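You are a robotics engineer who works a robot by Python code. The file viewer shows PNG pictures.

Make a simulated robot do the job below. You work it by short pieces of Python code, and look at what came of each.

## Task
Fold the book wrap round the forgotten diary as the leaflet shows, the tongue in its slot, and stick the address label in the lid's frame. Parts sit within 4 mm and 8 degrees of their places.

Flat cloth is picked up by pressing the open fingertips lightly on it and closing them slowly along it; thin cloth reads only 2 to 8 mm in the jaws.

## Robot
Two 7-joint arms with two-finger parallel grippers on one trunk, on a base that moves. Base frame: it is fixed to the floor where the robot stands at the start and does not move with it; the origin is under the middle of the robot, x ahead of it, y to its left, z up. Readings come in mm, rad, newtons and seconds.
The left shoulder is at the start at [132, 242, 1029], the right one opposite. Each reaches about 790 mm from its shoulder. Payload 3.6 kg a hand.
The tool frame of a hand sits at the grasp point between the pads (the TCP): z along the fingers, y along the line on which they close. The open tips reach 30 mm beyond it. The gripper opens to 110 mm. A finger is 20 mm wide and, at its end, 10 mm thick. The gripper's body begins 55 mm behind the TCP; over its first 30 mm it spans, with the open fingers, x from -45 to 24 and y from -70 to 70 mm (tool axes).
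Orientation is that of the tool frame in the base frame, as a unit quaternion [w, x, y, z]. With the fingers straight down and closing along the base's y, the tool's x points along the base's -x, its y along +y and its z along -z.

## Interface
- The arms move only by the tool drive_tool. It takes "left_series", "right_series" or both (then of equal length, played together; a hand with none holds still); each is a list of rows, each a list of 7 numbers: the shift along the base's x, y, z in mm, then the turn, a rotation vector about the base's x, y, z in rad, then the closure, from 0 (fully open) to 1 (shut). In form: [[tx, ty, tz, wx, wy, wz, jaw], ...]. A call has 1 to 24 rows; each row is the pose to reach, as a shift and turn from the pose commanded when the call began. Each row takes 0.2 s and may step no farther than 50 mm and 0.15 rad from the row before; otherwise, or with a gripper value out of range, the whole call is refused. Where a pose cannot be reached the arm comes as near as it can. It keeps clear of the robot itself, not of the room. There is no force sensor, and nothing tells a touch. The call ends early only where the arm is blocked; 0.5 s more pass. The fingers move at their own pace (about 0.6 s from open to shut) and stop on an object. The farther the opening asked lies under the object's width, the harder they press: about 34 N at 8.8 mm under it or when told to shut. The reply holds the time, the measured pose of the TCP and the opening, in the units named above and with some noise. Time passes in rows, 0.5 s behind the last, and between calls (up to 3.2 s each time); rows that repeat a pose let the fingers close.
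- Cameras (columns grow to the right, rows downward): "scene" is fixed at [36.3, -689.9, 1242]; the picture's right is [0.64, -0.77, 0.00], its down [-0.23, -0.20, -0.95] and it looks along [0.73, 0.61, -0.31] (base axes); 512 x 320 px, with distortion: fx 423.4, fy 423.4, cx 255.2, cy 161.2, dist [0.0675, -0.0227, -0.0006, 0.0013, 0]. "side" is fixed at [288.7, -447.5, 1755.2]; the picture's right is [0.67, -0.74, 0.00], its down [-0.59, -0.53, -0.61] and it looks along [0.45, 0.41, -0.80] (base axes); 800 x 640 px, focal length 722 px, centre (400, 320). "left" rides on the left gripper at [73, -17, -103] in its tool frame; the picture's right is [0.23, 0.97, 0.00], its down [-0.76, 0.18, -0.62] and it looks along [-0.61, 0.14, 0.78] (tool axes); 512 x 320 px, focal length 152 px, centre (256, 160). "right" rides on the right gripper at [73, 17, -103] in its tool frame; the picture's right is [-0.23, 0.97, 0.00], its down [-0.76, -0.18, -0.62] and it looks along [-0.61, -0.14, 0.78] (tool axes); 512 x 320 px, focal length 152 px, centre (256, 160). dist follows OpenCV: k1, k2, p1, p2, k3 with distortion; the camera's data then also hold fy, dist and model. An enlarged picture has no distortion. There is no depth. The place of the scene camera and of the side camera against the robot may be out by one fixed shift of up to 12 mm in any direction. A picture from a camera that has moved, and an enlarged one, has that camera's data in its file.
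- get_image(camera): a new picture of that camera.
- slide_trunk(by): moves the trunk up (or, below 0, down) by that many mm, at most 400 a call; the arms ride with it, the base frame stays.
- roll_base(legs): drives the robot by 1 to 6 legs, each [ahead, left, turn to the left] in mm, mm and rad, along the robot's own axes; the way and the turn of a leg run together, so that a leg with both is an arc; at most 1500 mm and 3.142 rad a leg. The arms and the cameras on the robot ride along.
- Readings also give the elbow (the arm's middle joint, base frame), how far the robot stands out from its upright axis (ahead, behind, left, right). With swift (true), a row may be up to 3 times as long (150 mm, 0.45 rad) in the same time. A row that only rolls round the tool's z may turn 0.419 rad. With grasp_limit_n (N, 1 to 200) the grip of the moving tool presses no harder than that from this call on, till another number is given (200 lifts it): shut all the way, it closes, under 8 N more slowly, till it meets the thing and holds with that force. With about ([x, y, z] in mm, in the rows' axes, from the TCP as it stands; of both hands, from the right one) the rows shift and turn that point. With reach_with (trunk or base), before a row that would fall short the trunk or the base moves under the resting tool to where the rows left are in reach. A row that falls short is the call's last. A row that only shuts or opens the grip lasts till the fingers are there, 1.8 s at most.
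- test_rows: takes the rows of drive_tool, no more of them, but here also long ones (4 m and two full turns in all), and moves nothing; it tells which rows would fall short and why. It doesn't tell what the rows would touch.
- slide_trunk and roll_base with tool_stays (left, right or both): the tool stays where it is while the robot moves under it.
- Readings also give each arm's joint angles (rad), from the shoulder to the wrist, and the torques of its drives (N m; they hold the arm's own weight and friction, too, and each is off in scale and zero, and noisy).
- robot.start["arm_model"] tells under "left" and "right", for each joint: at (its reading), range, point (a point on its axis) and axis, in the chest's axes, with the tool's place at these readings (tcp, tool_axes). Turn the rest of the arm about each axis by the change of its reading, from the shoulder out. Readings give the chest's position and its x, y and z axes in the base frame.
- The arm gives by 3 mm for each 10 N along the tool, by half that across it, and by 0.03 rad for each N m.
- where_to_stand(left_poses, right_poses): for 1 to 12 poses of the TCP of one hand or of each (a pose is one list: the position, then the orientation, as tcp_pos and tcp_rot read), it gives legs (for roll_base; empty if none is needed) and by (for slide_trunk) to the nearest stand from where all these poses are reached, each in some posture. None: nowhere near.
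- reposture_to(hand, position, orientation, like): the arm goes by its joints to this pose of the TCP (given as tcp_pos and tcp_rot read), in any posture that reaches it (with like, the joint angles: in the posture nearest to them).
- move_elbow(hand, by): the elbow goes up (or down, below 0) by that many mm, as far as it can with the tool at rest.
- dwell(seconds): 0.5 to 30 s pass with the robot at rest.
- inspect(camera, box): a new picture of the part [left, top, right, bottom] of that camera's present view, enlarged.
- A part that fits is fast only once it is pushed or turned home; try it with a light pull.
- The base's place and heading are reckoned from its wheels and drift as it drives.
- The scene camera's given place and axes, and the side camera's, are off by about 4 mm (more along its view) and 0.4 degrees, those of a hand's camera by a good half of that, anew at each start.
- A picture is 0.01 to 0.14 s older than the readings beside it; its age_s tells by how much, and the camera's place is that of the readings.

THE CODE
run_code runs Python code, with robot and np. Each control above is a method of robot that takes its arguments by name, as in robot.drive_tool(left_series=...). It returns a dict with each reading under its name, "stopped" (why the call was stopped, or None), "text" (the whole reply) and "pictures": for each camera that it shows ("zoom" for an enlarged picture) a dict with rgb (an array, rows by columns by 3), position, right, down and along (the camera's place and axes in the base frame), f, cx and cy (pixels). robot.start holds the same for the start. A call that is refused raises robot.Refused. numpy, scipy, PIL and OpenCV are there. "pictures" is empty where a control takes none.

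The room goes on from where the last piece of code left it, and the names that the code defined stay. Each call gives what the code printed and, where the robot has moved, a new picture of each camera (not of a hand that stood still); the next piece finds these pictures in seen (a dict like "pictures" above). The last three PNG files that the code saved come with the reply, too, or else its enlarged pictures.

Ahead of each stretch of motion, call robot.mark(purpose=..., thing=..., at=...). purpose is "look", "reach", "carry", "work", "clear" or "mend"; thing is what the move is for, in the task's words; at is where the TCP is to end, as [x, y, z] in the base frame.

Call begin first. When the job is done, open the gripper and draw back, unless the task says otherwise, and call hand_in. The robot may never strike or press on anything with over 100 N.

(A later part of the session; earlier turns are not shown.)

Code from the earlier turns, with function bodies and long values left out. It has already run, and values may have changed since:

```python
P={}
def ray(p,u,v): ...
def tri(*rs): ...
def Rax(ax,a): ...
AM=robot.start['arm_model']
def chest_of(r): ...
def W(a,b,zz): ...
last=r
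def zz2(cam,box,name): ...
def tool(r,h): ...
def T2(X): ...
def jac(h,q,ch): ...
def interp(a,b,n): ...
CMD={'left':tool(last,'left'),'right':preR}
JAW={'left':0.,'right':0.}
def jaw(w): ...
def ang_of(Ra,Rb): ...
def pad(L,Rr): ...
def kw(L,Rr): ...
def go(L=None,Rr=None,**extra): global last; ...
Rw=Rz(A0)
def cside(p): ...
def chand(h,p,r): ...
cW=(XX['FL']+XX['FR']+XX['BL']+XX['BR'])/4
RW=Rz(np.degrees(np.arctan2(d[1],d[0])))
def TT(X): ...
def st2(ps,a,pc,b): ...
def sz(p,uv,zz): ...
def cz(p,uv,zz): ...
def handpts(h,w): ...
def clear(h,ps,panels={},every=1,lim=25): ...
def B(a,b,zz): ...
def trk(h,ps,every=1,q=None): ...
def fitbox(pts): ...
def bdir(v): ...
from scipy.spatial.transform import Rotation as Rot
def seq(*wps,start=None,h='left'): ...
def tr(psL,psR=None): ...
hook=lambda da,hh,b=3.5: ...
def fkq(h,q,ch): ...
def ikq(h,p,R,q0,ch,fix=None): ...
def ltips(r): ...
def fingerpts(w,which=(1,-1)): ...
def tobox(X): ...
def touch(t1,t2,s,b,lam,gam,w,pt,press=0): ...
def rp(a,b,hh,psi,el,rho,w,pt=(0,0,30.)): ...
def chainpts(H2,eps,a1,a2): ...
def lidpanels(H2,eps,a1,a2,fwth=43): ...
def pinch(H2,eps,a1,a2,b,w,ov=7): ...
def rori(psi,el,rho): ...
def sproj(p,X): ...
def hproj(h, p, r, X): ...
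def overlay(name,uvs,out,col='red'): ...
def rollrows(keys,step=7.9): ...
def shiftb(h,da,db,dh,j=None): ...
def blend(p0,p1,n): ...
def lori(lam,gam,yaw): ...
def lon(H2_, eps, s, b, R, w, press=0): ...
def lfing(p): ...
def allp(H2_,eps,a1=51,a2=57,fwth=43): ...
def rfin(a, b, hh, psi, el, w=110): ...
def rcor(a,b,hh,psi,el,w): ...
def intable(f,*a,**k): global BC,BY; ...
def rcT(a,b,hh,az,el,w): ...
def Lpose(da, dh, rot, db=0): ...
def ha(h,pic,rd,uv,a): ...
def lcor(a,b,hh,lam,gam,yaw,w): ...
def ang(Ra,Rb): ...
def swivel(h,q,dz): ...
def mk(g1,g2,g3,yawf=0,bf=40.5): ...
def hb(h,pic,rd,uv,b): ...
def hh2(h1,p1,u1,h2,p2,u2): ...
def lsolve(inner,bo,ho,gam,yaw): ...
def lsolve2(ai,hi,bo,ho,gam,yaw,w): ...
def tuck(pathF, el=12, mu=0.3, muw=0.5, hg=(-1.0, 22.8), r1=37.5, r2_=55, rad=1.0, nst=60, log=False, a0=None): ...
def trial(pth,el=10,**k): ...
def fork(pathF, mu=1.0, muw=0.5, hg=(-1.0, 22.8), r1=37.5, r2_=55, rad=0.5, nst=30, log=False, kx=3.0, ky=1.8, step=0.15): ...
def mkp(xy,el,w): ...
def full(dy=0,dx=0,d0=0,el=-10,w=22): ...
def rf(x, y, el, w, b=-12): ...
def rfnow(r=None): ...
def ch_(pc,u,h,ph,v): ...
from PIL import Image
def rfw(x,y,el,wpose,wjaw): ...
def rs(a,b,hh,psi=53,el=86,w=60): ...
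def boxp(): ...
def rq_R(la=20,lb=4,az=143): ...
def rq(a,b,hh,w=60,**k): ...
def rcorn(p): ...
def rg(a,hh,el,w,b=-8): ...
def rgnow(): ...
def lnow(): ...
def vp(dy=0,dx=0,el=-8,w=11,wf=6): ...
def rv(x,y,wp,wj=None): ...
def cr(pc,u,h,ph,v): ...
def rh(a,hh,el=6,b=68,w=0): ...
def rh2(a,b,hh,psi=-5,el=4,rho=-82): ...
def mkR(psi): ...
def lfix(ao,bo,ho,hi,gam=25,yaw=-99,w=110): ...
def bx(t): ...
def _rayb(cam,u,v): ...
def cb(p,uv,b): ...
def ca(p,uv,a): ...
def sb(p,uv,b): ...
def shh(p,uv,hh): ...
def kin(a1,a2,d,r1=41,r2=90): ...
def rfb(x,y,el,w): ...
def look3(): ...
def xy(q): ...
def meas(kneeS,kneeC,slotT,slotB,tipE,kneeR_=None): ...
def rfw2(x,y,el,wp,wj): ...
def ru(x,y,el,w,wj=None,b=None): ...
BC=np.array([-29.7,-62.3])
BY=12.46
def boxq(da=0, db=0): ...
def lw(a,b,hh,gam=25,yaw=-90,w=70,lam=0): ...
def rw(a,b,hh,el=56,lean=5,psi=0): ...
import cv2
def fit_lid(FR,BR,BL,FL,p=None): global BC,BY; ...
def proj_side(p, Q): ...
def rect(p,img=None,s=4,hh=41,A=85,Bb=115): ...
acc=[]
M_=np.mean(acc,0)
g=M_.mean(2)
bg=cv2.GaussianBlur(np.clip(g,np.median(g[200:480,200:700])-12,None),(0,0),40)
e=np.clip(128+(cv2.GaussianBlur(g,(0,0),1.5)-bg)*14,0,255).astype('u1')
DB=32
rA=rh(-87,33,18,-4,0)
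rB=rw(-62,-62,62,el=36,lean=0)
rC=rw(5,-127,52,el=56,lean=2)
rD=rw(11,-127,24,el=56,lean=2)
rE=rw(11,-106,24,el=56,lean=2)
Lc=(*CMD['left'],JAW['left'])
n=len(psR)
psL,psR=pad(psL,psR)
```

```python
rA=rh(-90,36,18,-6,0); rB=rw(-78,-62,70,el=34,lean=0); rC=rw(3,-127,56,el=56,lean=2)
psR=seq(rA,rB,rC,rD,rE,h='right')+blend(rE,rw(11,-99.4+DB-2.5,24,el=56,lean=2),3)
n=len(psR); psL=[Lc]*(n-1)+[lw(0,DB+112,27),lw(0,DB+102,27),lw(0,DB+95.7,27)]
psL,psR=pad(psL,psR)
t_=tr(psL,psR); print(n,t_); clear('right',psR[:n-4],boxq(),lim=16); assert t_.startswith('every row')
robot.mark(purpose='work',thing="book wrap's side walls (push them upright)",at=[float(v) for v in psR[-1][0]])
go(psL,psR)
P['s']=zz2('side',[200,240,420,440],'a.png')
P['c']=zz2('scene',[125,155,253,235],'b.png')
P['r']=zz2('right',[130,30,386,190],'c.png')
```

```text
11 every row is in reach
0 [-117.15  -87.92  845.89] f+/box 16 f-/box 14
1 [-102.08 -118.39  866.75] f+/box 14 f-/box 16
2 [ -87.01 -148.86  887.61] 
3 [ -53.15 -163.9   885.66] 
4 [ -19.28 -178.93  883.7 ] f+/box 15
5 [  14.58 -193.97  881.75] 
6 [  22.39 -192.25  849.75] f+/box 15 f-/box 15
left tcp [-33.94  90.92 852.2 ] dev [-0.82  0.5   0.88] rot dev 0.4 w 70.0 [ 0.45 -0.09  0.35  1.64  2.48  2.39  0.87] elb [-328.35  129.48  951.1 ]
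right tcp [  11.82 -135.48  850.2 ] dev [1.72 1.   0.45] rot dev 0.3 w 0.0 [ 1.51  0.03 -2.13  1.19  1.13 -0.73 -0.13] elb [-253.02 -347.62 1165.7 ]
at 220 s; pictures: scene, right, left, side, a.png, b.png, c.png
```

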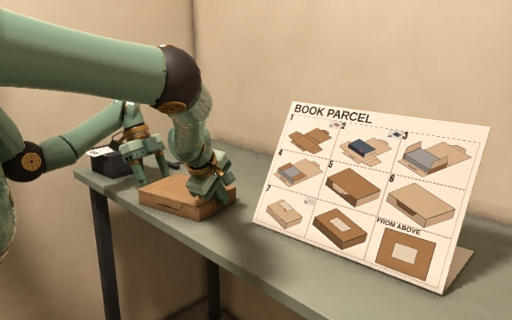

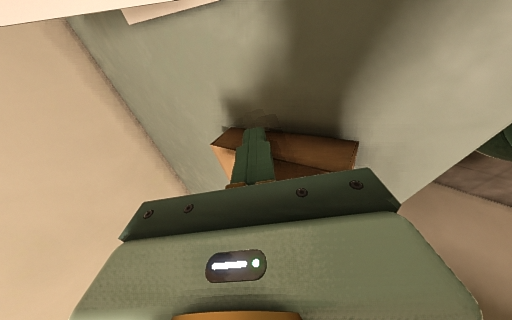

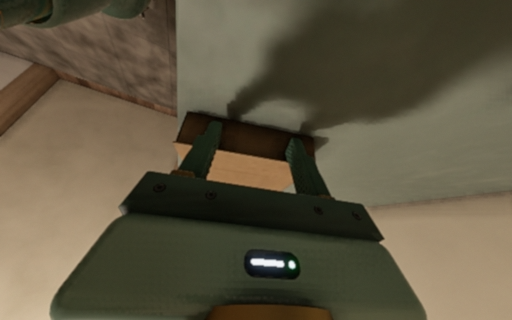

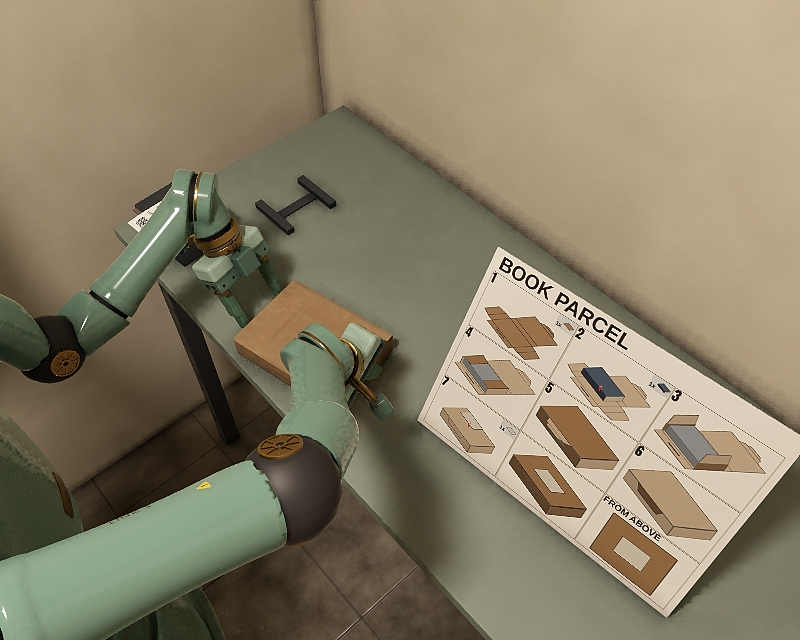

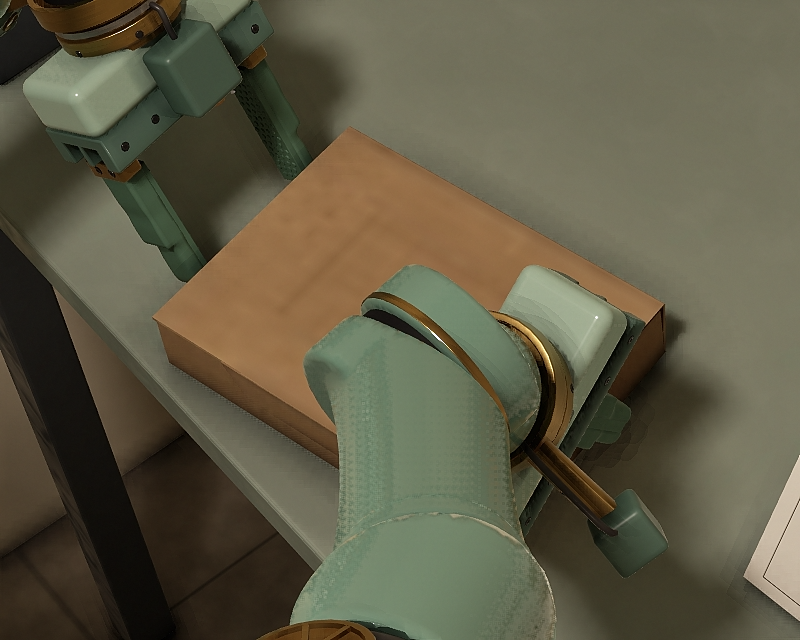

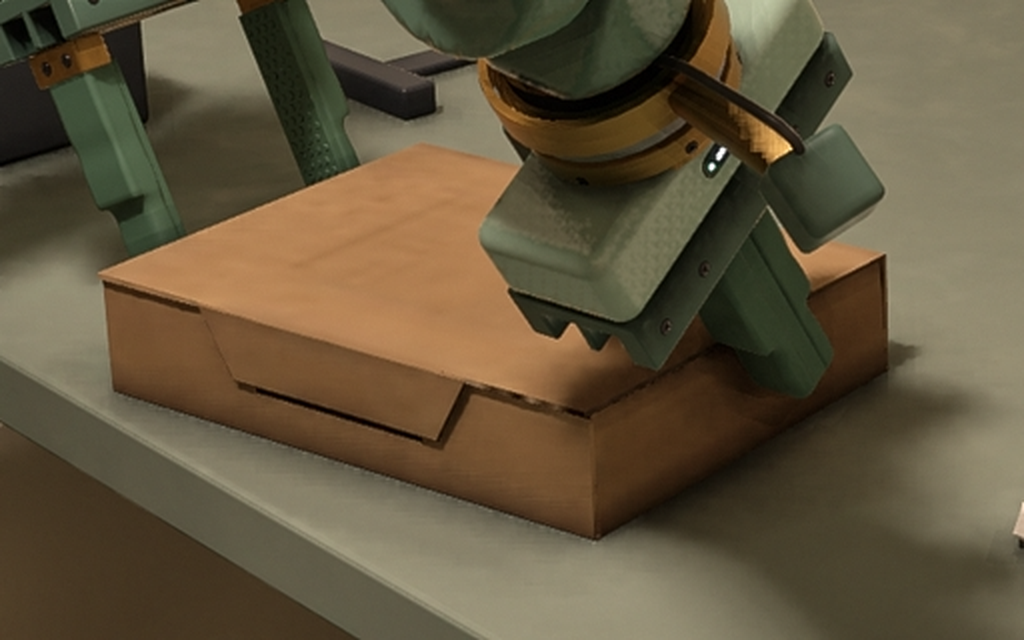

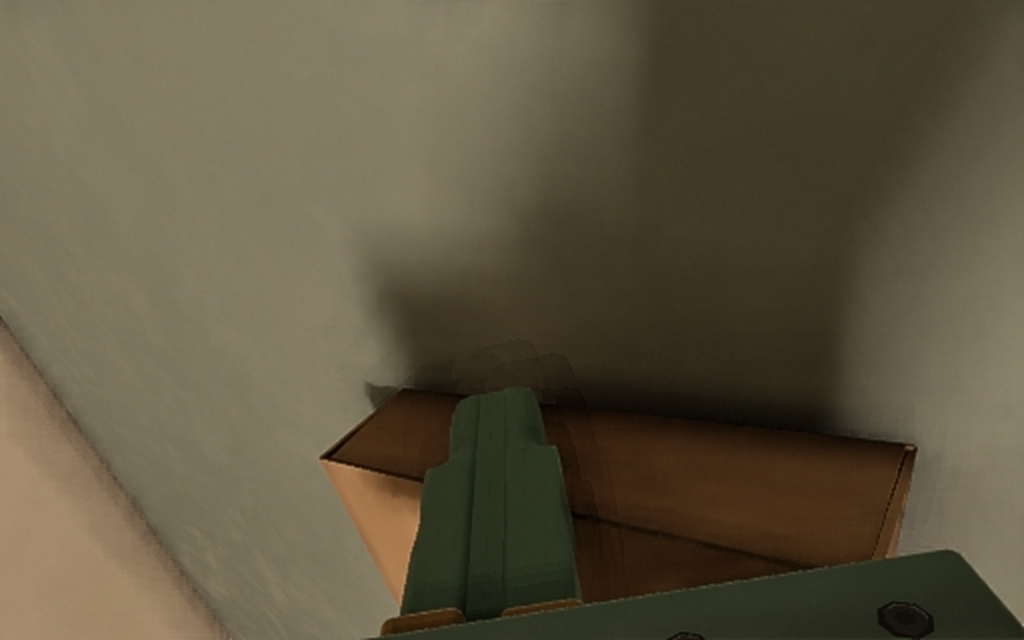

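```python
print(AM['left']['range'])
ch=chest_of(last)
p,R,pts,J=jac('left',np.array(last['left_joint angles']),ch); print([np.round(T2(x)) for x in pts])
print(T2(np.array(last['chest position'])) if 'chest position' in last else list(last.keys()))
l=robot.get_image(camera='left')['pictures']['left']; Image.fromarray(l['rgb']).resize((1024,640),Image.LANCZOS).save('a.png')
P['s']=zz2('side',[90,140,270,284],'b.png')
P['c']=zz2('scene',[60,125,156,185],'c.png')
```

```text
[[-1.15192, 2.96706], [-0.40143, 2.56563], [-2.56563, 2.56563], [0.03491, 2.51327], [-2.86234, 2.86234], [-2.86234, 2.86234], [-3.00197, 3.00197]]
[array([-468.,  107., 1234.]), array([-454.,  173., 1234.]), array([-425.,  158., 1146.]), array([-329.,  127.,  950.]), array([-233.,  138.,  956.]), array([ -53.,  170., 1025.]), array([-47., 147., 975.])]
[-521.92  -59.54 1236.  ]
at 220 s; pictures: a.png, b.png, c.png
```

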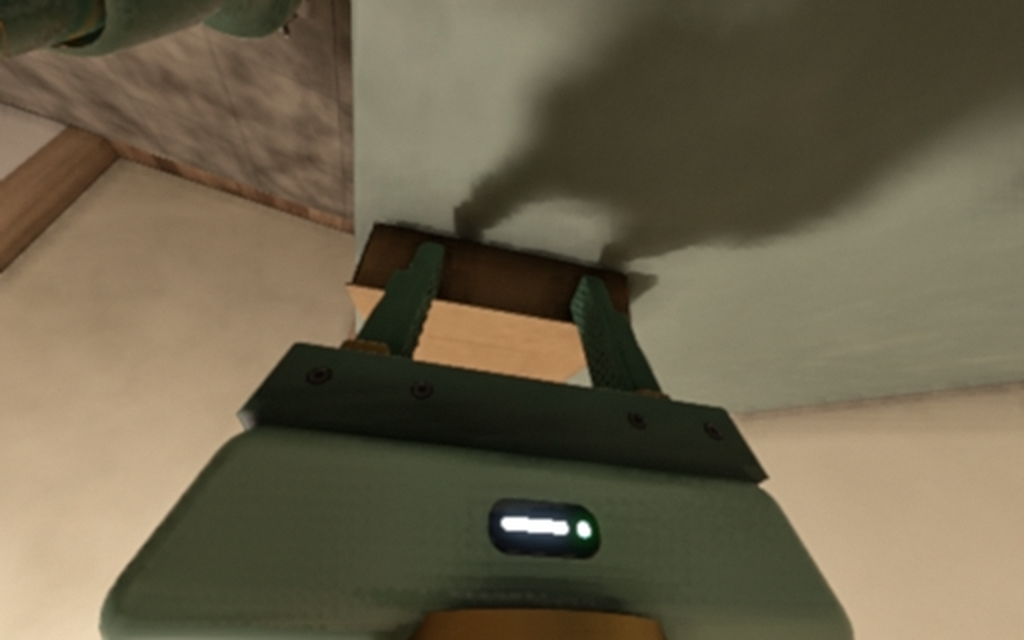

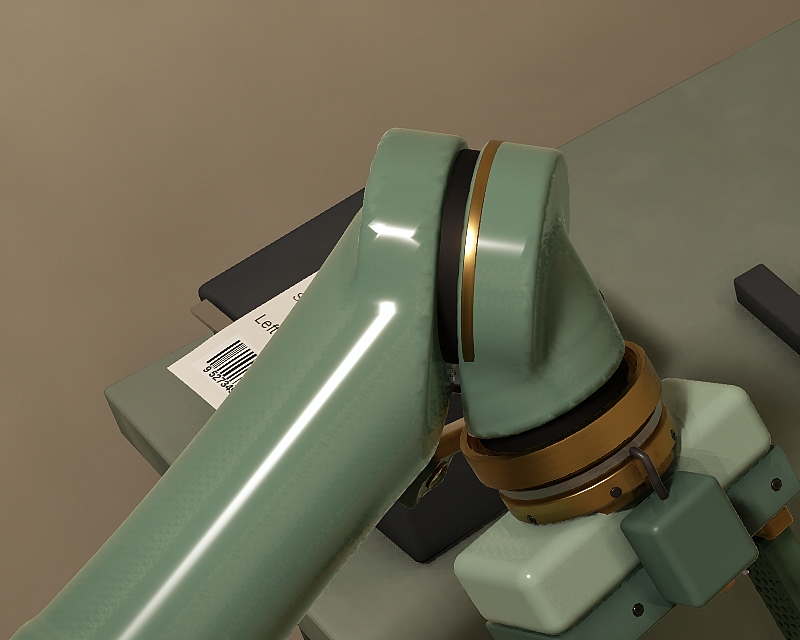

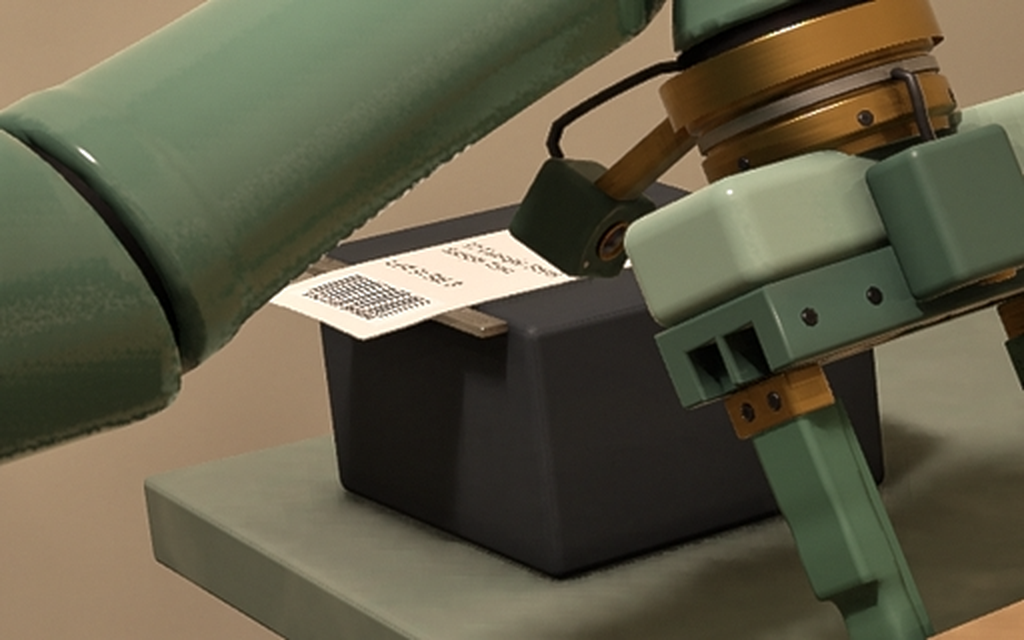

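```python
print('plate right',cz(P['c'],(490,327),874.5),'plate left',sz(P['s'],(191,307),874.5),'label FL',sz(P['s'],(167,369),872.8),cz(P['c'],(268,303),872.8),'FR',cz(P['c'],(364,340),872.4))
t,e=st2(P['s'],(167,369),P['c'],(268,303)); print(t,e)
print('disp top front right',cz(P['c'],(533,325),875.5),'foot',cz(P['c'],(560,578),800.3),'foot left',cz(P['c'],(345,488),800.3),'table corner',cz(P['c'],(146,483),800.3))
def tdir(v): return Rw@np.array(v,float)
def lhor(yaw,tilt=0):
    zt=np.array([np.cos(np.radians(yaw)),np.sin(np.radians(yaw)),0]); yt=np.array([0,0,1.]); R=Rw@np.array([np.cross(yt,zt),yt,zt]).T
    return Rax(R[:,0],tilt)@R
Lnow=(*CMD['left'],JAW['left'])
for yaw in (4,20,35):
    R=lhor(yaw); tip=W(-84,325,873); G=(tip-R@np.array([0,0,32.]),R,jaw(24)); Gp=(G[0]-R[:,2]*40,R,G[2])
    L1=(Lnow[0]+bdir((-10,25,20)),Lnow[1],Lnow[2])
    ps=seq(L1,Gp,G,h='left'); print('yaw',yaw,len(ps),tr(ps,None)); q=trk('left',ps,every=4)
```

```text
plate right [-73.74 274.53 874.5 ] plate left [-82.65 374.71 874.5 ] label FL [-106.02  352.76  872.8 ] [-105.09  344.65  872.8 ] FR [-100.57  293.99  872.4 ]
[-103.69  353.74  870.71] 2.1
disp top front right [-65.97 264.9  875.5 ] foot [-64.06 270.3  800.3 ] foot left [-73.76 385.5  800.3 ] table corner [-113.66  431.18  800.3 ]
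yaw 4 14 left hand would fall short: row 6, 7, 8, 9, 10, 11, 12, 13, 14 (row 6: the arm would meet the robot's body; short by 19.0 mm and 0.14 rad; another posture of the arm reaches the last pose; with reach_with the robot looks for a place from which the rows are in 
l 0 err 0.0 [ 0.41 -0.01  0.32  1.73  2.49  2.53  0.83] elb [-335.25  155.5   944.48] wr [ -65.54  191.13 1043.53]
l 4 err 0.0 [ 0.16 -0.28  0.59  2.13  2.72  1.92  0.72] elb [-429.8    96.15  931.18] wr [-187.96  224.59 1025.18]
l 8 err 0.0 [-0.54  0.54  0.13  2.18  2.86  0.64  2.31] elb [-555.33  360.57 1004.15] wr [-287.02  260.01  962.57]
l 12 err 0.0 [-0.51  0.01  0.5   1.89  2.76 -0.36  2.4 ] elb [-606.66  222.15  964.75] wr [-345.39  306.71  873.04]
l 13 err 0.0 [-0.41  0.07  0.48  1.83  2.74 -0.28  2.39] elb [-574.2   235.48  951.39] wr [-305.49  309.5   873.04]
yaw 20 14 left hand would fall short: row 13, 14 (row 13: the arm would meet the robot's body; short by 18.0 mm and 0.14 rad; another posture of the arm reaches the last pose; with reach_with the robot looks for a place from which the rows are in reach)
l 0 err 0.0 [ 0.41 -0.01  0.32  1.73  2.49  2.53  0.83] elb [-335.25  155.5   944.48] wr [ -65.54  191.13 1043.53]
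l 4 err 0.0 [ 0.15 -0.31  0.53  2.15  2.62  1.86  0.84] elb [-434.28   86.33  933.53] wr [-186.41  201.53 1028.97]
l 8 err 0.0 [-0.37 -0.01  0.27  2.21  2.85  0.82  1.71] elb [-569.06  202.03  943.95] wr [-280.51  211.06  965.9 ]
l 12 err 0.0 [-0.37 -0.3   0.55  1.94  2.86 -0.22  1.98] elb [-584.24  122.2   953.59] wr [-330.22  235.39  873.05]
l 13 err 0.0 [-0.27 -0.22  0.56  1.87  2.84 -0.16  1.97] elb [-552.48  139.38  938.43] wr [-292.64  249.07  873.05]
yaw 35 15 every row is in reach
l 0 err 0.0 [ 0.41 -0.01  0.32  1.73  2.49  2.53  0.83] elb [-335.25  155.5   944.48] wr [ -65.54  191.13 1043.53]
l 4 err 0.0 [ 0.17 -0.3   0.45  2.12  2.49  1.89  0.95] elb [-427.1    87.13  933.85] wr [-173.03  181.97 1035.21]
l 8 err 0.0 [-0.16 -0.4   0.4   2.21  2.67  0.97  1.37] elb [-525.99   74.95  945.26] wr [-254.51  168.95  981.09]
l 12 err 4.0 [-0.3  -0.4   0.42  2.02  1.58  0.27  2.86] elb [-565.2    83.51  955.09] wr [-294.65  171.32  901.12]
l 14 err 0.0 [-0.28  0.55 -0.28  1.85  1.44  1.45  3.  ] elb [-495.52  342.47  973.55] wr [-265.85  197.63  873.03]
at 220 s; pictures: scene, side
```

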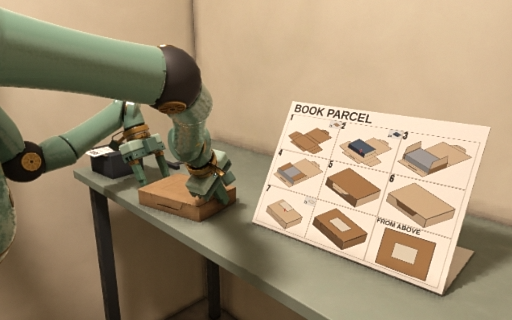

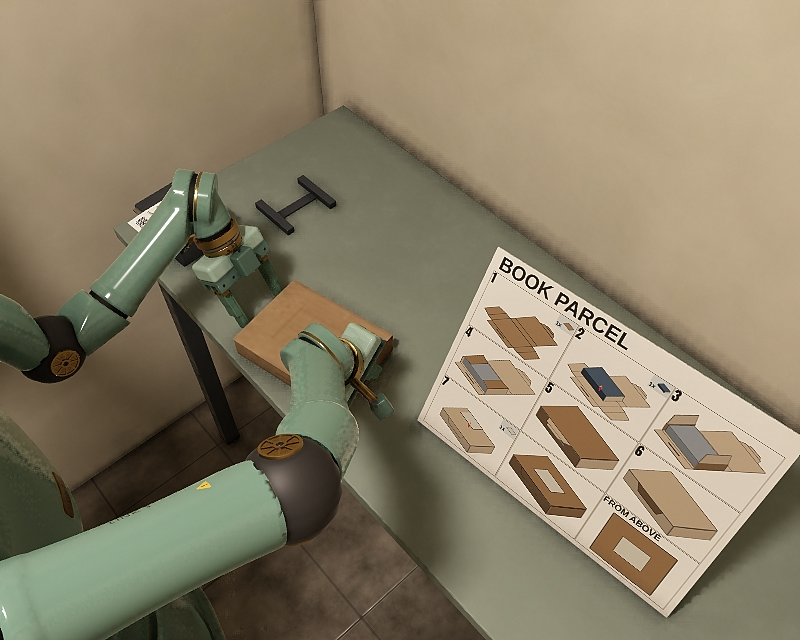

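```python
from scipy.optimize import least_squares
rgL=np.array(AM['left']['range'])
def lhor2(yaw,tilt=0,cam='L'):
    R=lhor(yaw,tilt)
    return R if cam=='L' else Rax(R[:,2],180)@R
print(np.round(Rw.T@lhor(0,10)[:,2],2))
def iksol(pose,q0,elb=None,wel=0.05):
    def f(q):
        p,R,pts,J=jac('left',q,ch)
        e=[pose[0]-p,200*Rot.from_matrix(pose[1]@R.T).as_rotvec()]
        if elb is not None: e.append(wel*(T2(pts[3])-elb))
        return np.concatenate(e)
    s=least_squares(f,np.clip(q0,rgL[:,0]+1e-3,rgL[:,1]-1e-3),bounds=(rgL[:,0],rgL[:,1]))
    p,R,pts,J=jac('left',s.x,ch); return s.x,np.linalg.norm(f(s.x)[:6]),T2(pts[3]),T2(pts[5])
q0=np.array(last['left_joint angles'])
for yaw in (35,50,65,80,94):
    for cam in 'LR':
        R=lhor2(yaw,0,cam); tip=W(-88,310,872.5); G=(tip-R@np.array([0,0,32.]),R)
        best=[]
        for q5 in (-2,-1,0,1,2):
            for q6 in (-1.2,1.2):
                for q7 in (-2,0,2):
                    q,e,el,wr=iksol(G,np.r_[q0[:4],q5,q6,q7],np.array([-440,190,930]))
                    if e<1.5 and not any(np.abs(q-b[0]).max()<0.2 for b in best): best.append((q,e,el,wr))
        for b in best: print(yaw,cam,np.round(b[0],2),np.round(b[2]),np.round(b[3]))
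```

```text
[ 0.98  0.   -0.17]
35 L [-0.31 -0.    0.15  1.86 -1.46 -0.79  0.4 ] [-551.  197.  937.] [-270.  183.  872.]
35 L [-0.27 -0.19  0.31  1.86  1.13  0.55 -3.  ] [-549.  143.  937.] [-270.  183.  872.]
35 R [-0.31 -0.    0.15  1.86 -1.46 -0.79 -2.74] [-551.  197.  937.] [-270.  183.  872.]
35 R [-0.31 -0.    0.15  1.86  1.27  0.79 -0.  ] [-551.  197.  937.] [-269.  182.  872.]
50 L [-0.17  0.08 -0.03  1.77 -1.18 -1.32  0.47] [-507.  207.  927.] [-230.  140.  872.]
50 L [-0.17  0.08 -0.03  1.77  1.22  1.32  2.87] [-507.  207.  927.] [-230.  140.  872.]
50 R [-0.17  0.08 -0.03  1.77 -1.18 -1.32 -2.67] [-507.  207.  927.] [-230.  140.  872.]
50 R [-0.17  0.08 -0.03  1.77  1.22  1.32 -0.27] [-507.  207.  927.] [-230.  140.  872.]
65 L [ 0.    0.08 -0.11  1.62 -0.98 -1.74  0.61] [-454.  195.  921.] [-182.  109.  873.]
65 L [ 0.    0.08 -0.11  1.62  1.09  1.74  2.67] [-454.  195.  921.] [-182.  109.  873.]
65 R [ 0.    0.08 -0.11  1.62 -0.98 -1.74 -2.54] [-454.  195.  921.] [-182.  109.  873.]
65 R [ 0.    0.08 -0.11  1.62  1.09  1.74 -0.47] [-454.  195.  921.] [-182.  109.  873.]
80 L [ 0.19  0.06 -0.12  1.41 -0.77 -2.11  0.81] [-398.  177.  926.] [-127.   91.  873.]
80 L [ 0.19  0.06 -0.12  1.41  0.93  2.11  2.5 ] [-398.  177.  926.] [-127.   91.  873.]
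80 R [ 0.19  0.06 -0.12  1.41 -0.77 -2.11 -2.33] [-398.  177.  926.] [-127.   91.  873.]
80 R [ 0.19  0.06 -0.12  1.41  0.93  2.11 -0.64] [-398.  177.  926.] [-127.   91.  873.]
94 L [ 0.37  0.04 -0.09  1.18 -0.51 -2.45  1.09] [-345.  162.  940.] [-73.  89. 873.]
94 L [ 0.37  0.04 -0.09  1.18  0.74  2.45  2.34] [-345.  162.  940.] [-73.  89. 873.]
94 R [ 0.37  0.04 -0.09  1.18 -0.51 -2.45 -2.05] [-345.  162.  940.] [-73.  89. 873.]
94 R [ 0.37  0.04 -0.09  1.18  0.74  2.45 -0.81] [-345.  162.  940.] [-73.  89. 873.]
at 220 s; pictures: none, as the robot has not moved
```

```python
fit_lid((498,519),(684,303),(366,118),(167,311)) if False else None
ps_=zz2('side',[200,240,420,440],'a.png')
T3=[sz(ps_,u,841.0) for u in ((665,305),(352,128),(153,319))]
c,y=fitbox(list(zip(T3,[(73.9,-100),(73.9,100),(-74.3,100)]))); print(c,y); BC=c; BY=float(y)
LY=3.8; LC=np.array([-58.7,326.7])
def label_frame(c,yaw,zc,slope=0):
    R=Rw@Rax([0,0,1.],yaw)@Rax([0,1.,0],slope); return W(c[0],c[1],zc),R
def grasp_pose(yaw,corner=(-82,320),zz_=873.0,tilt=3,w=24):
    R=lhor(yaw,tilt); return W(corner[0],corner[1],zz_)-R@np.array([-10,0,32.]),R,jaw(w)
def place_from(G,tau,lift=0,da=0,db=0,Ls=None):
    p0,R0=Ls if Ls is not None else label_frame(LC,LY,873.5)
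    R1=Rw@Rax([0,0,1.],BY-90)@Rax([0,1.,0],tau)
    far=W(*B(-0.5+da,0.7-45+db,841.3+lift)); p1=far-R1[:,0]*45
    Rr=R1@R0.T; return p1+Rr@(G[0]-p0),Rr@G[1],jaw(0)
for yaw in (45,55,65,75,90):
    G=grasp_pose(yaw)
    for tau in (18,25):
        Pp=place_from(G,tau); out=[]
        for elb in ([-470,170,930],[-450,260,960]):
            for q5 in (1,2,2.8):
                q,e,el,wr=iksol(Pp,np.r_[q0[:4],q5,0.8,3.5-q5],np.array(elb))
                if e<1.5 and not any(np.abs(q-b[0]).max()<0.15 for b in out): out.append((q,e,el,wr))
        low=min(T2(Pp[0]+Pp[1]@x)[2] for x in handpts('left',0)['body'])
        for b in out: print(yaw,tau,np.round(b[0],2),np.round(b[2]),np.round(b[3]),'low %.0f'%low)
```

```text
res [[0.2, -1.2], [-0.5, 1.1], [0.3, 0.0]]
[ -8.43 -28.46] 13.021960063394847
45 18 [ 0.09  0.53 -0.52  1.85  2.86  0.39  1.92] [-403.  310.  957.] [-191.  116.  926.] low 826
45 25 [ 0.16  0.57 -0.58  1.92  2.86  0.61  1.79] [-384.  317.  965.] [-188.  104.  953.] low 843
55 18 [-0.05  0.18 -0.27  1.85  2.86  0.39  1.54] [-466.  224.  925.] [-212.   85.  918.] low 822
55 18 [ 0.    0.33 -0.41  1.85  2.55  0.45  1.96] [-441.  262.  934.] [-212.   86.  918.] low 822
55 25 [-0.04  0.13 -0.25  1.92  2.86  0.58  1.3 ] [-465.  209.  923.] [-209.   75.  942.] low 837
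55 25 [ 0.03  0.32 -0.42  1.92  2.62  0.64  1.69] [-435.  257.  933.] [-209.   75.  942.] low 837
65 18 [-0.09  0.02 -0.25  1.82  2.33  0.38  1.89] [-487.  178.  922.] [-227.   52.  909.] low 817
65 18 [ 0.04  0.32 -0.55  1.82  2.02  0.69  2.34] [-434.  253.  932.] [-227.   52.  909.] low 817
65 25 [-0.07  0.02 -0.28  1.87  2.37  0.53  1.66] [-482.  176.  922.] [-225.   43.  929.] low 831
65 25 [ 0.06  0.3  -0.55  1.87  2.13  0.8   2.06] [-429.  248.  931.] [-225.   43.  929.] low 831
75 18 [-0.05  0.02 -0.38  1.75  1.71  0.62  2.38] [-478.  175.  922.] [-237.   16.  898.] low 812
75 18 [ 0.09  0.28 -0.67  1.75  1.72  0.97  2.46] [-422.  236.  929.] [-237.   16.  898.] low 812
75 25 [-0.04  0.02 -0.4   1.79  1.8   0.7   2.12] [-473.  172.  921.] [-235.    8.  915.] low 825
75 25 [ 0.11  0.26 -0.67  1.79  1.79  1.03  2.22] [-419.  232.  928.] [-235.    8.  915.] low 825
90 18 [ 0.05 -0.02 -0.52  1.57  1.3   1.06  2.54] [-451.  153.  921.] [-238.  -39.  881.] low 805
90 18 [ 0.19  0.17 -0.79  1.57  1.42  1.37  2.47] [-401.  196.  926.] [-238.  -39.  881.] low 805
90 25 [ 0.06 -0.02 -0.53  1.6   1.32  1.09  2.36] [-449.  150.  921.] [-237.  -45.  891.] low 815
90 25 [ 0.2   0.16 -0.79  1.6   1.43  1.39  2.3 ] [-399.  193.  926.] [-237.  -44.  891.] low 815
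at 220 s; pictures: a.png
```

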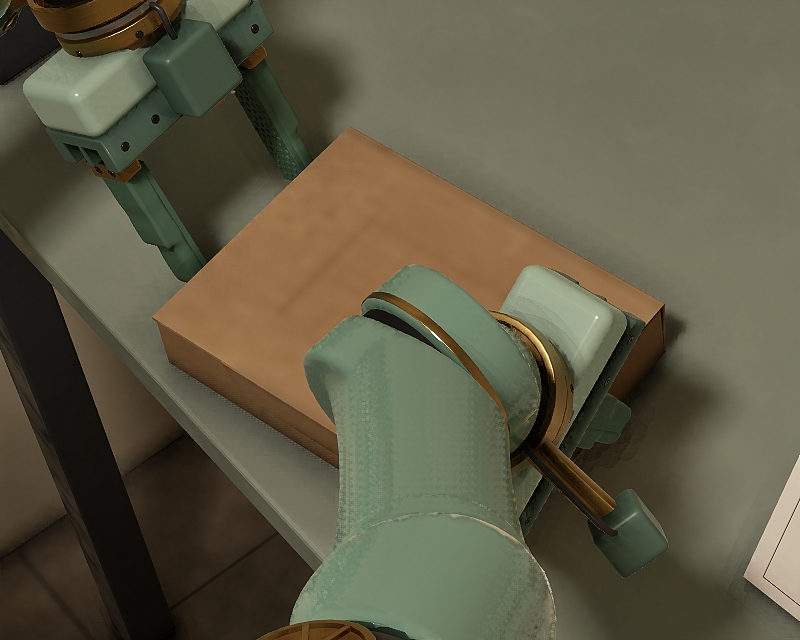

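```python
GY=70
G=grasp_pose(GY,w=26); Gp=(G[0]-G[1][:,2]*48,G[1],G[2])
Lnow=(*CMD['left'],JAW['left']); Rnow=(*CMD['right'],JAW['right'])
L1=(Lnow[0]+bdir((0,22,10)),Lnow[1],Lnow[2])
N=int(np.ceil(ang_of(L1[1],Gp[1])/0.145)); print(N)
ps=interp(L1,Gp,N); psL=[L1]
for i,(p,R) in enumerate(ps):
    s_=(i+1)/N; psL.append((p+np.array([0,0,42*np.sin(np.pi*s_)**0.9]),R,L1[2]+(Gp[2]-L1[2])*s_))
R1=(Rnow[0]+bdir((0,-20,6)),Rnow[1],Rnow[2])
Rw_=rw(0,0,0,el=62,lean=0); Rwait=(W(-72,-225,892)-Rw_[1]@np.array([0,0,32.]),Rw_[1],jaw(0))
psR=[R1]+blend(R1,Rwait,4)
print(tr(psL,psR)); q=trk('left',psL,every=2); clear('left',psL,boxq(),lim=30); clear('right',psR,boxq(),lim=40)
```

```text
14
every row is in reach
l 0 err 0.0 [ 0.44 -0.03  0.34  1.67  2.5   2.47  0.83] elb [-328.58  147.42  947.92] wr [ -55.35  190.31 1033.52]
l 2 err 0.0 [ 0.35 -0.09  0.3   1.92  2.33  2.37  0.96] elb [-359.19  133.74  937.88] wr [-100.37  170.83 1062.22]
l 4 err 0.0 [ 0.26 -0.17  0.25  2.08  2.17  2.18  1.12] elb [-390.16  113.1   933.1 ] wr [-138.81  146.37 1072.88]
l 6 err 0.0 [ 0.16 -0.23  0.17  2.16  2.03  1.92  1.35] elb [-424.07   97.85  931.27] wr [-168.53  120.44 1065.46]
l 8 err 0.0 [ 0.06 -0.25  0.09  2.15  1.86  1.67  1.66] elb [-455.79   96.54  930.13] wr [-188.08   96.65 1040.39]
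l 10 err 0.0 [-0.01 -0.24  0.03  2.06  1.6   1.51  2.03] elb [-476.53  103.35  929.33] wr [-196.82   78.43  999.81]
l 12 err 0.0 [-0.03 -0.21  0.01  1.89  1.28  1.51  2.38] elb [-480.43  112.92  927.6 ] wr [-194.98   68.78  947.5 ]
l 14 err 0.0 [ 0.01 -0.17  0.03  1.64  0.95  1.65  2.67] elb [-466.02  121.32  925.17] wr [-183.62   70.02  887.18]
0 [-38.08 111.85 861.32] f+/table 30 f+/box 9 f-/table 30 f-/diary 17 f-/box 10
1 [-43.84 121.6  873.32] f+/box 29 f-/diary 28 f-/box 21
2 [-49.6  131.35 883.4 ] 
3 [-55.36 141.1  892.18] 
4 [-61.12 150.85 899.51] 
5 [-66.88 160.6  905.23] 
6 [-72.64 170.35 909.17] 
7 [-78.4  180.1  911.25] 
8 [-84.16 189.85 911.44] 
9 [-89.92 199.6  909.76] 
10 [-95.68 209.35 906.31] 
11 [-101.44  219.1   901.24] 
12 [-107.2   228.85  894.73] f+/disp 30 f-/disp 24
13 [-112.96  238.6   886.92] f+/disp 24 f-/disp 17
14 [-118.72  248.35  877.19] f+/disp 24 f-/disp 21 body/table 18
0 [  14.61 -155.97  855.75] f+/table 25 f+/diary 19 f+/box 7 f-/table 31 f-/diary 18 f-/box 7 body/box 30
1 [ -10.7  -174.07  871.88] f+/diary 40 f+/box 19 f-/diary 40 f-/box 21
2 [ -36.01 -192.18  888.  ] f+/box 37
3 [ -61.33 -210.28  904.13] 
4 [ -86.64 -228.39  920.25]
at 220 s; pictures: scene, side
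```

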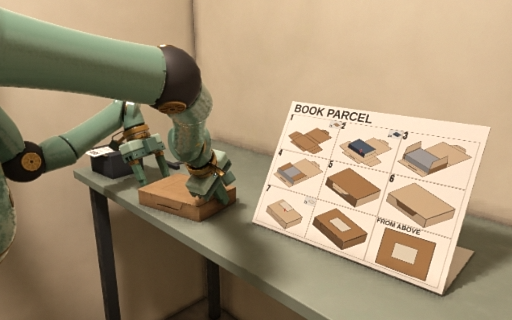

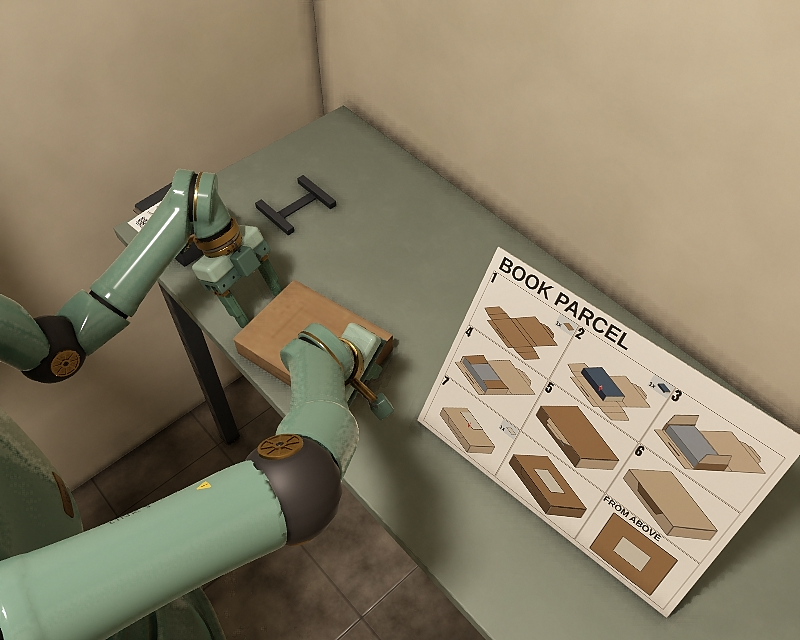

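```python
Gs=(G[0],G[1],1.0)
Pull=(G[0]+tdir((-22,-2,22)),G[1],1.0)
Pp=place_from(Gs,22); Ph=place_from(Gs,22,lift=15)
mid=interp(Pull,Ph,4); mids=[(p+np.array([0,0,25*np.sin(np.pi*(i+1)/4)]),R,1.0) for i,(p,R) in enumerate(mid)]
test=[psL[i] for i in (0,2,4,6,8,10,12,14)]+[G,Pull]+mids+[Pp]
print(robot.test_rows(**kw(test,[Rwait]))['text'][:900])
q=trk('left',test,every=1)
t_=tr(psL,psR); assert t_.startswith('every row')
```

```text
every row is in reach
l 0 err 0.0 [ 0.44 -0.03  0.34  1.67  2.5   2.47  0.83] elb [-328.58  147.42  947.92] wr [ -55.35  190.31 1033.52]
l 1 err 0.0 [ 0.35 -0.09  0.3   1.92  2.33  2.37  0.96] elb [-359.19  133.66  937.9 ] wr [-100.37  170.82 1062.21]
l 2 err 0.0 [ 0.26 -0.17  0.25  2.08  2.17  2.18  1.12] elb [-390.15  112.86  933.15] wr [-138.82  146.38 1072.89]
l 3 err 0.0 [ 0.16 -0.24  0.17  2.16  2.03  1.91  1.35] elb [-424.1    97.28  931.41] wr [-168.53  120.44 1065.47]
l 4 err 0.0 [ 0.06 -0.26  0.09  2.15  1.86  1.66  1.66] elb [-455.88   95.64  930.36] wr [-188.09   96.65 1040.39]
l 5 err 0.0 [-0.01 -0.24  0.03  2.06  1.6   1.51  2.03] elb [-476.7   102.28  929.59] wr [-196.83   78.42  999.82]
l 6 err 0.0 [-0.03 -0.21  0.01  1.89  1.28  1.5   2.38] elb [-480.62  111.9   927.82] wr [-195.     68.77  947.5 ]
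l 7 err 0.0 [ 0.01 -0.18  0.03  1.64  0.95  1.65  2.67] elb [-466.14  120.46  925.32] wr [-183.6    70.03  887.17]
l 8 err 0.0 [ 0.03 -0.08  0.09  1.62  1.07  1.59  2.68] elb [-452.23  150.2   921.46] wr [-167.2   115.08  884.67]
l 9 err 0.0 [-0.04 -0.11  0.08  1.77  1.07  1.58  2.61] elb [-476.51  145.15  922.69] wr [-189.2   113.07  906.66]
l 10 err 0.0 [-0.13 -0.07 -0.11  1.89  1.16  1.38  2.54] elb [-503.21  157.52  924.91] wr [-226.28   73.13  920.69]
l 11 err 0.0 [-0.16  0.01 -0.26  1.95  1.34  1.18  2.43] elb [-508.4   178.74  925.43] wr [-248.93   50.4   931.1 ]
l 12 err 0.0 [-0.11  0.11 -0.39  1.94  1.61  0.98  2.3 ] elb [-489.68  203.08  924.09] wr [-251.69   38.43  933.  ]
l 13 err 0.0 [ 0.03  0.23 -0.53  1.87  1.97  0.81  2.14] elb [-442.33  227.98  925.65] wr [-231.69   29.38  929.33]
l 14 err 0.0 [ 0.02  0.21 -0.52  1.82  1.93  0.77  2.21] elb [-445.04  224.8   925.02] wr [-231.68   29.38  914.33]
at 220 s; pictures: scene, side
```

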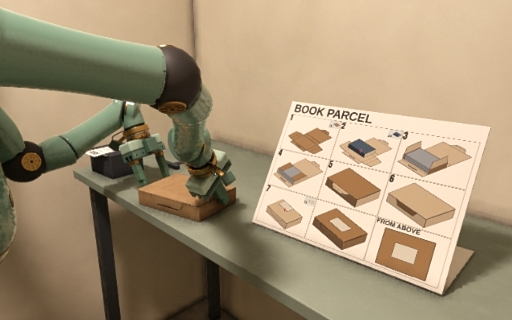

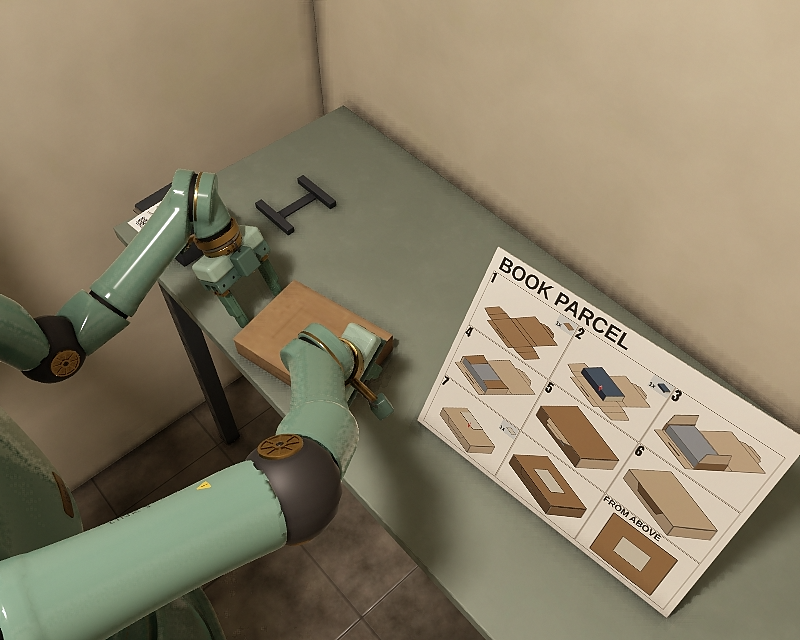

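```python
robot.mark(purpose='reach',thing='address label',at=[float(v) for v in G[0]])
go(psL,psR)
P['s']=zz2('side',[95,170,215,266],'a.png')
P['l']=zz2('left',[190,70,350,170],'b.png')
P['c']=zz2('scene',[70,130,250,242],'c.png')
```

```text
left tcp [-120.22  248.3   879.6 ] dev [-1.5  -0.04  2.41] rot dev 0.4 w 25.8 [ 0.01 -0.04 -0.11  1.66  0.99  1.85  2.57] elb [-458.12  157.37  920.1 ]
right tcp [ -84.74 -226.11  920.6 ] dev [1.89 2.28 0.35] rot dev 0.2 w 0.0 [ 1.77  0.42 -2.16  1.84  1.18 -0.95  0.02] elb [-285.42 -463.27 1243.2 ]
at 224 s; pictures: scene, right, left, side, a.png, b.png, c.png
```

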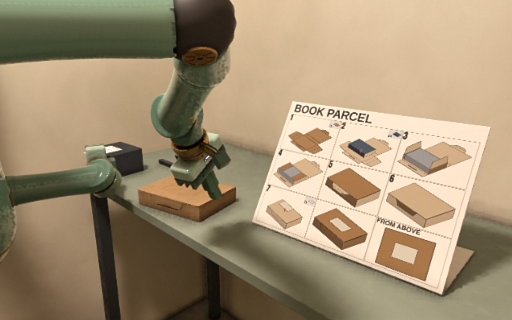

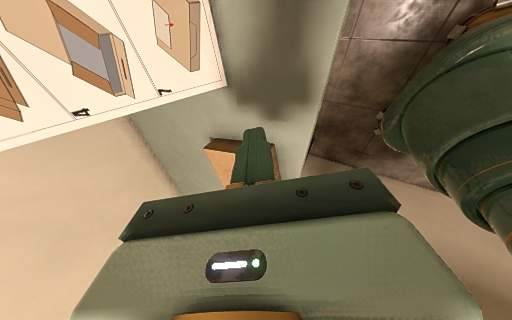

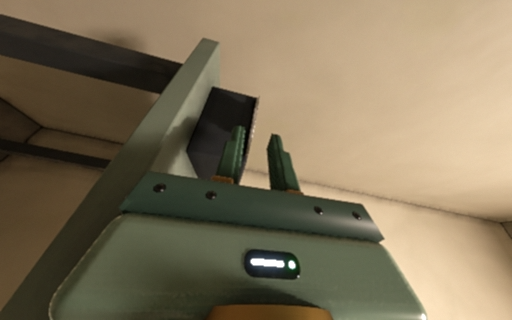

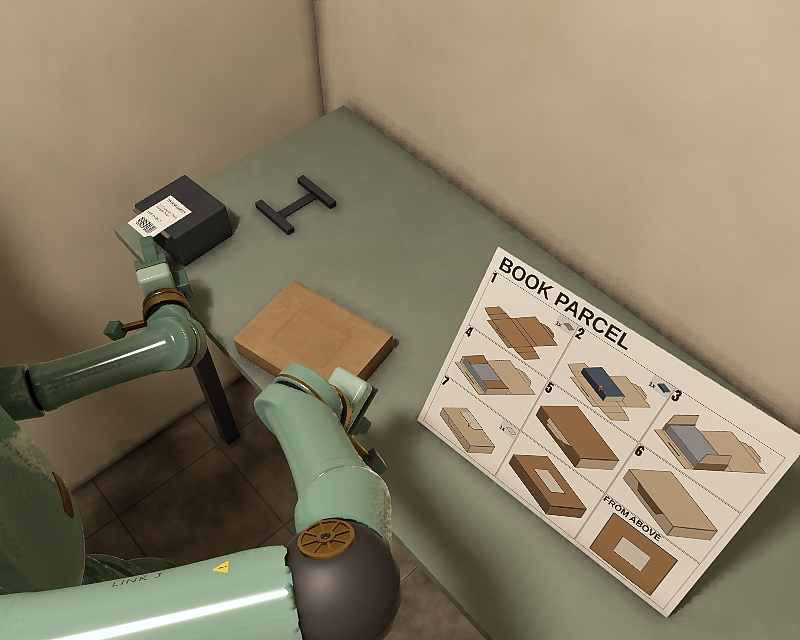

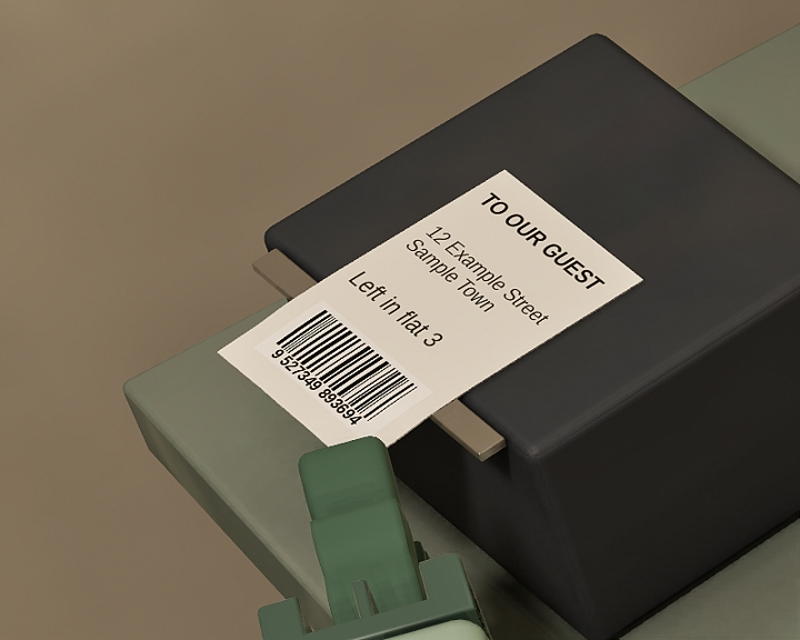

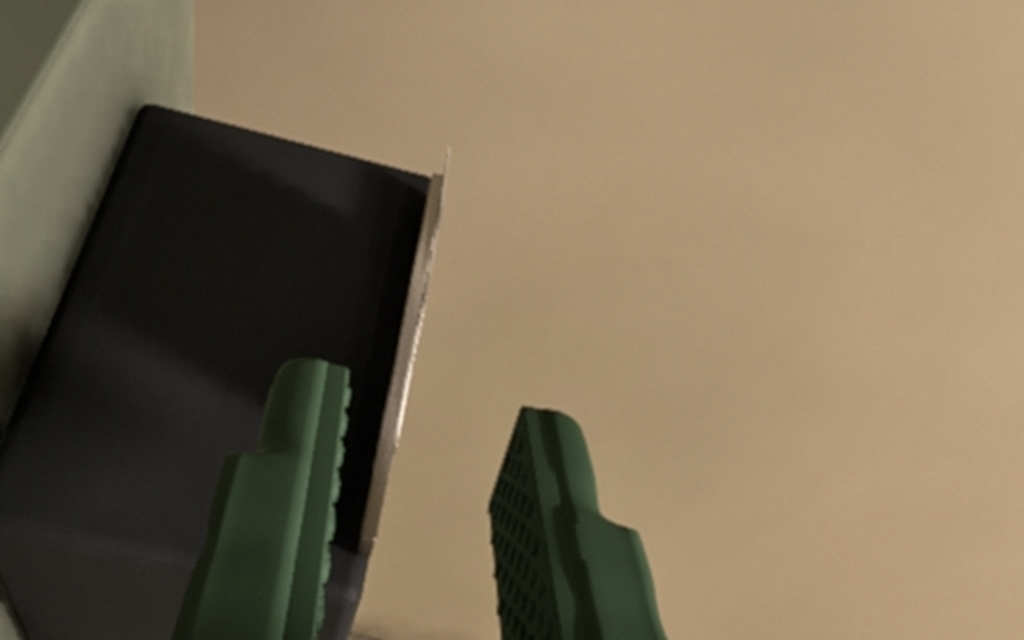

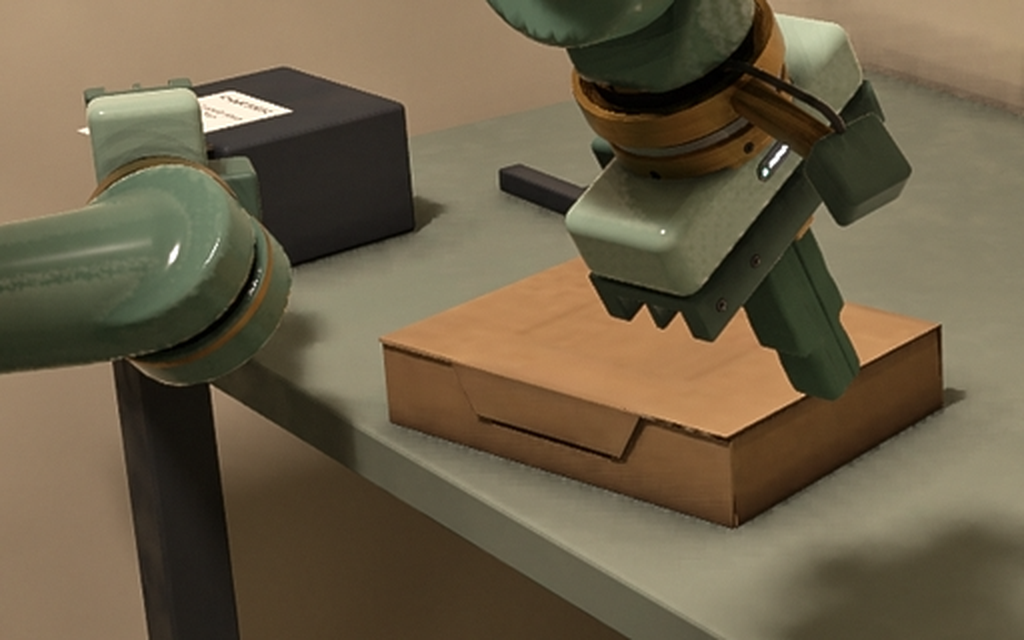

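```python
def sl(ps,a,pl,b,h='left'):
    # side + hand camera, table coordinates
    o,d=ray(cside(ps),*a); o1=TT(o); d1=TT(o+1000*d)-o1; d1/=np.linalg.norm(d1)
    o,d=ray(chand(h,pl,last),b[0]/2,b[1]/2); o2=T2(o); d2=T2(o+1000*d)-o2; d2/=np.linalg.norm(d2)
    x,e=tri((o1,d1),(o2,d2)); return np.round(x,1),round(e[0],1)
print('label FL',sl(P['s'],(217,351),P['l'],(449,148)))
print('plate L',sl(P['s'],(251,265),P['l'],(443,175)),'plate R',sl(P['s'],(482,457),P['l'],(377,537)))
for k,u,zz_ in (('FL',(217,351),873),('BL',(505,169),875.6),('BR',(643,280),875.6),('plate R',(482,457),875),('plate L',(251,265),875)): print(k,sz(P['s'],u,zz_))
p,R=tool(last,'left'); w=last['left_grip_width']
print('upper finger top corners by reading',[np.round(T2(p+R@np.array([x,w/2+8,31])),1) for x in (10,-10)])
print('by side camera',sz(P['s'],(298,455),899),sz(P['s'],(385,437),899))
print('pad corners by L cam', np.round(T2(p+R@np.array([10,w/2,32])),1),np.round(T2(p+R@np.array([10,-w/2,32])),1))
```

```text
label FL (array([-106. ,  353.7,  873.1]), np.float64(0.5))
plate L (array([-84.2, 374.6, 874.2]), np.float64(0.7)) plate R (array([-76.1, 276.5, 874.2]), np.float64(1.6))
FL [-105.65  353.36  873.  ]
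BL [-16.63 359.58 875.6 ]
BR [-12.21 299.89 875.6 ]
plate R [-75.83 273.76 875.  ]
plate L [-84.04 373.05 875.  ]
upper finger top corners by reading [array([-118.6,  281.8,  898.9]), array([-99.8, 274.9, 899. ])]
by side camera [-116.19  280.29  899.  ] [-97.4  271.42 899.  ]
pad corners by L cam [-118.3  282.4  890.8] [-118.7  281.1  865.1]
at 224 s; pictures: none, as the robot has not moved
```

```python
G=grasp_pose(GY,corner=(-85.3,321),zz_=872.3,w=26)
Lnow=(*CMD['left'],JAW['left'])
psL=blend(Lnow,G,2)+[(G[0],G[1],1.0)]
t_=tr(psL,None); assert t_.startswith('every row'),t_
robot.mark(purpose='reach',thing='address label',at=[float(v) for v in G[0]])
go(psL,None)
P['s']=zz2('side',[95,170,215,266],'a.png')
P['l']=zz2('left',[190,70,350,170],'b.png')
```

```text
left tcp [-107.11  294.72  875.4 ] dev [-1.49  0.32  1.43] rot dev 0.4 w 0.1 [ 0.02  0.07 -0.06  1.64  1.11  1.8   2.6 ] elb [-449.14  193.63  919.9 ]
right tcp [ -84.64 -226.1   920.4 ] dev [1.99 2.29 0.15] rot dev 0.2 w 0.0 [ 1.77  0.42 -2.16  1.84  1.18 -0.95  0.02] elb [-285.42 -463.27 1243.2 ]
at 225 s; pictures: scene, left, side, a.png, b.png
```

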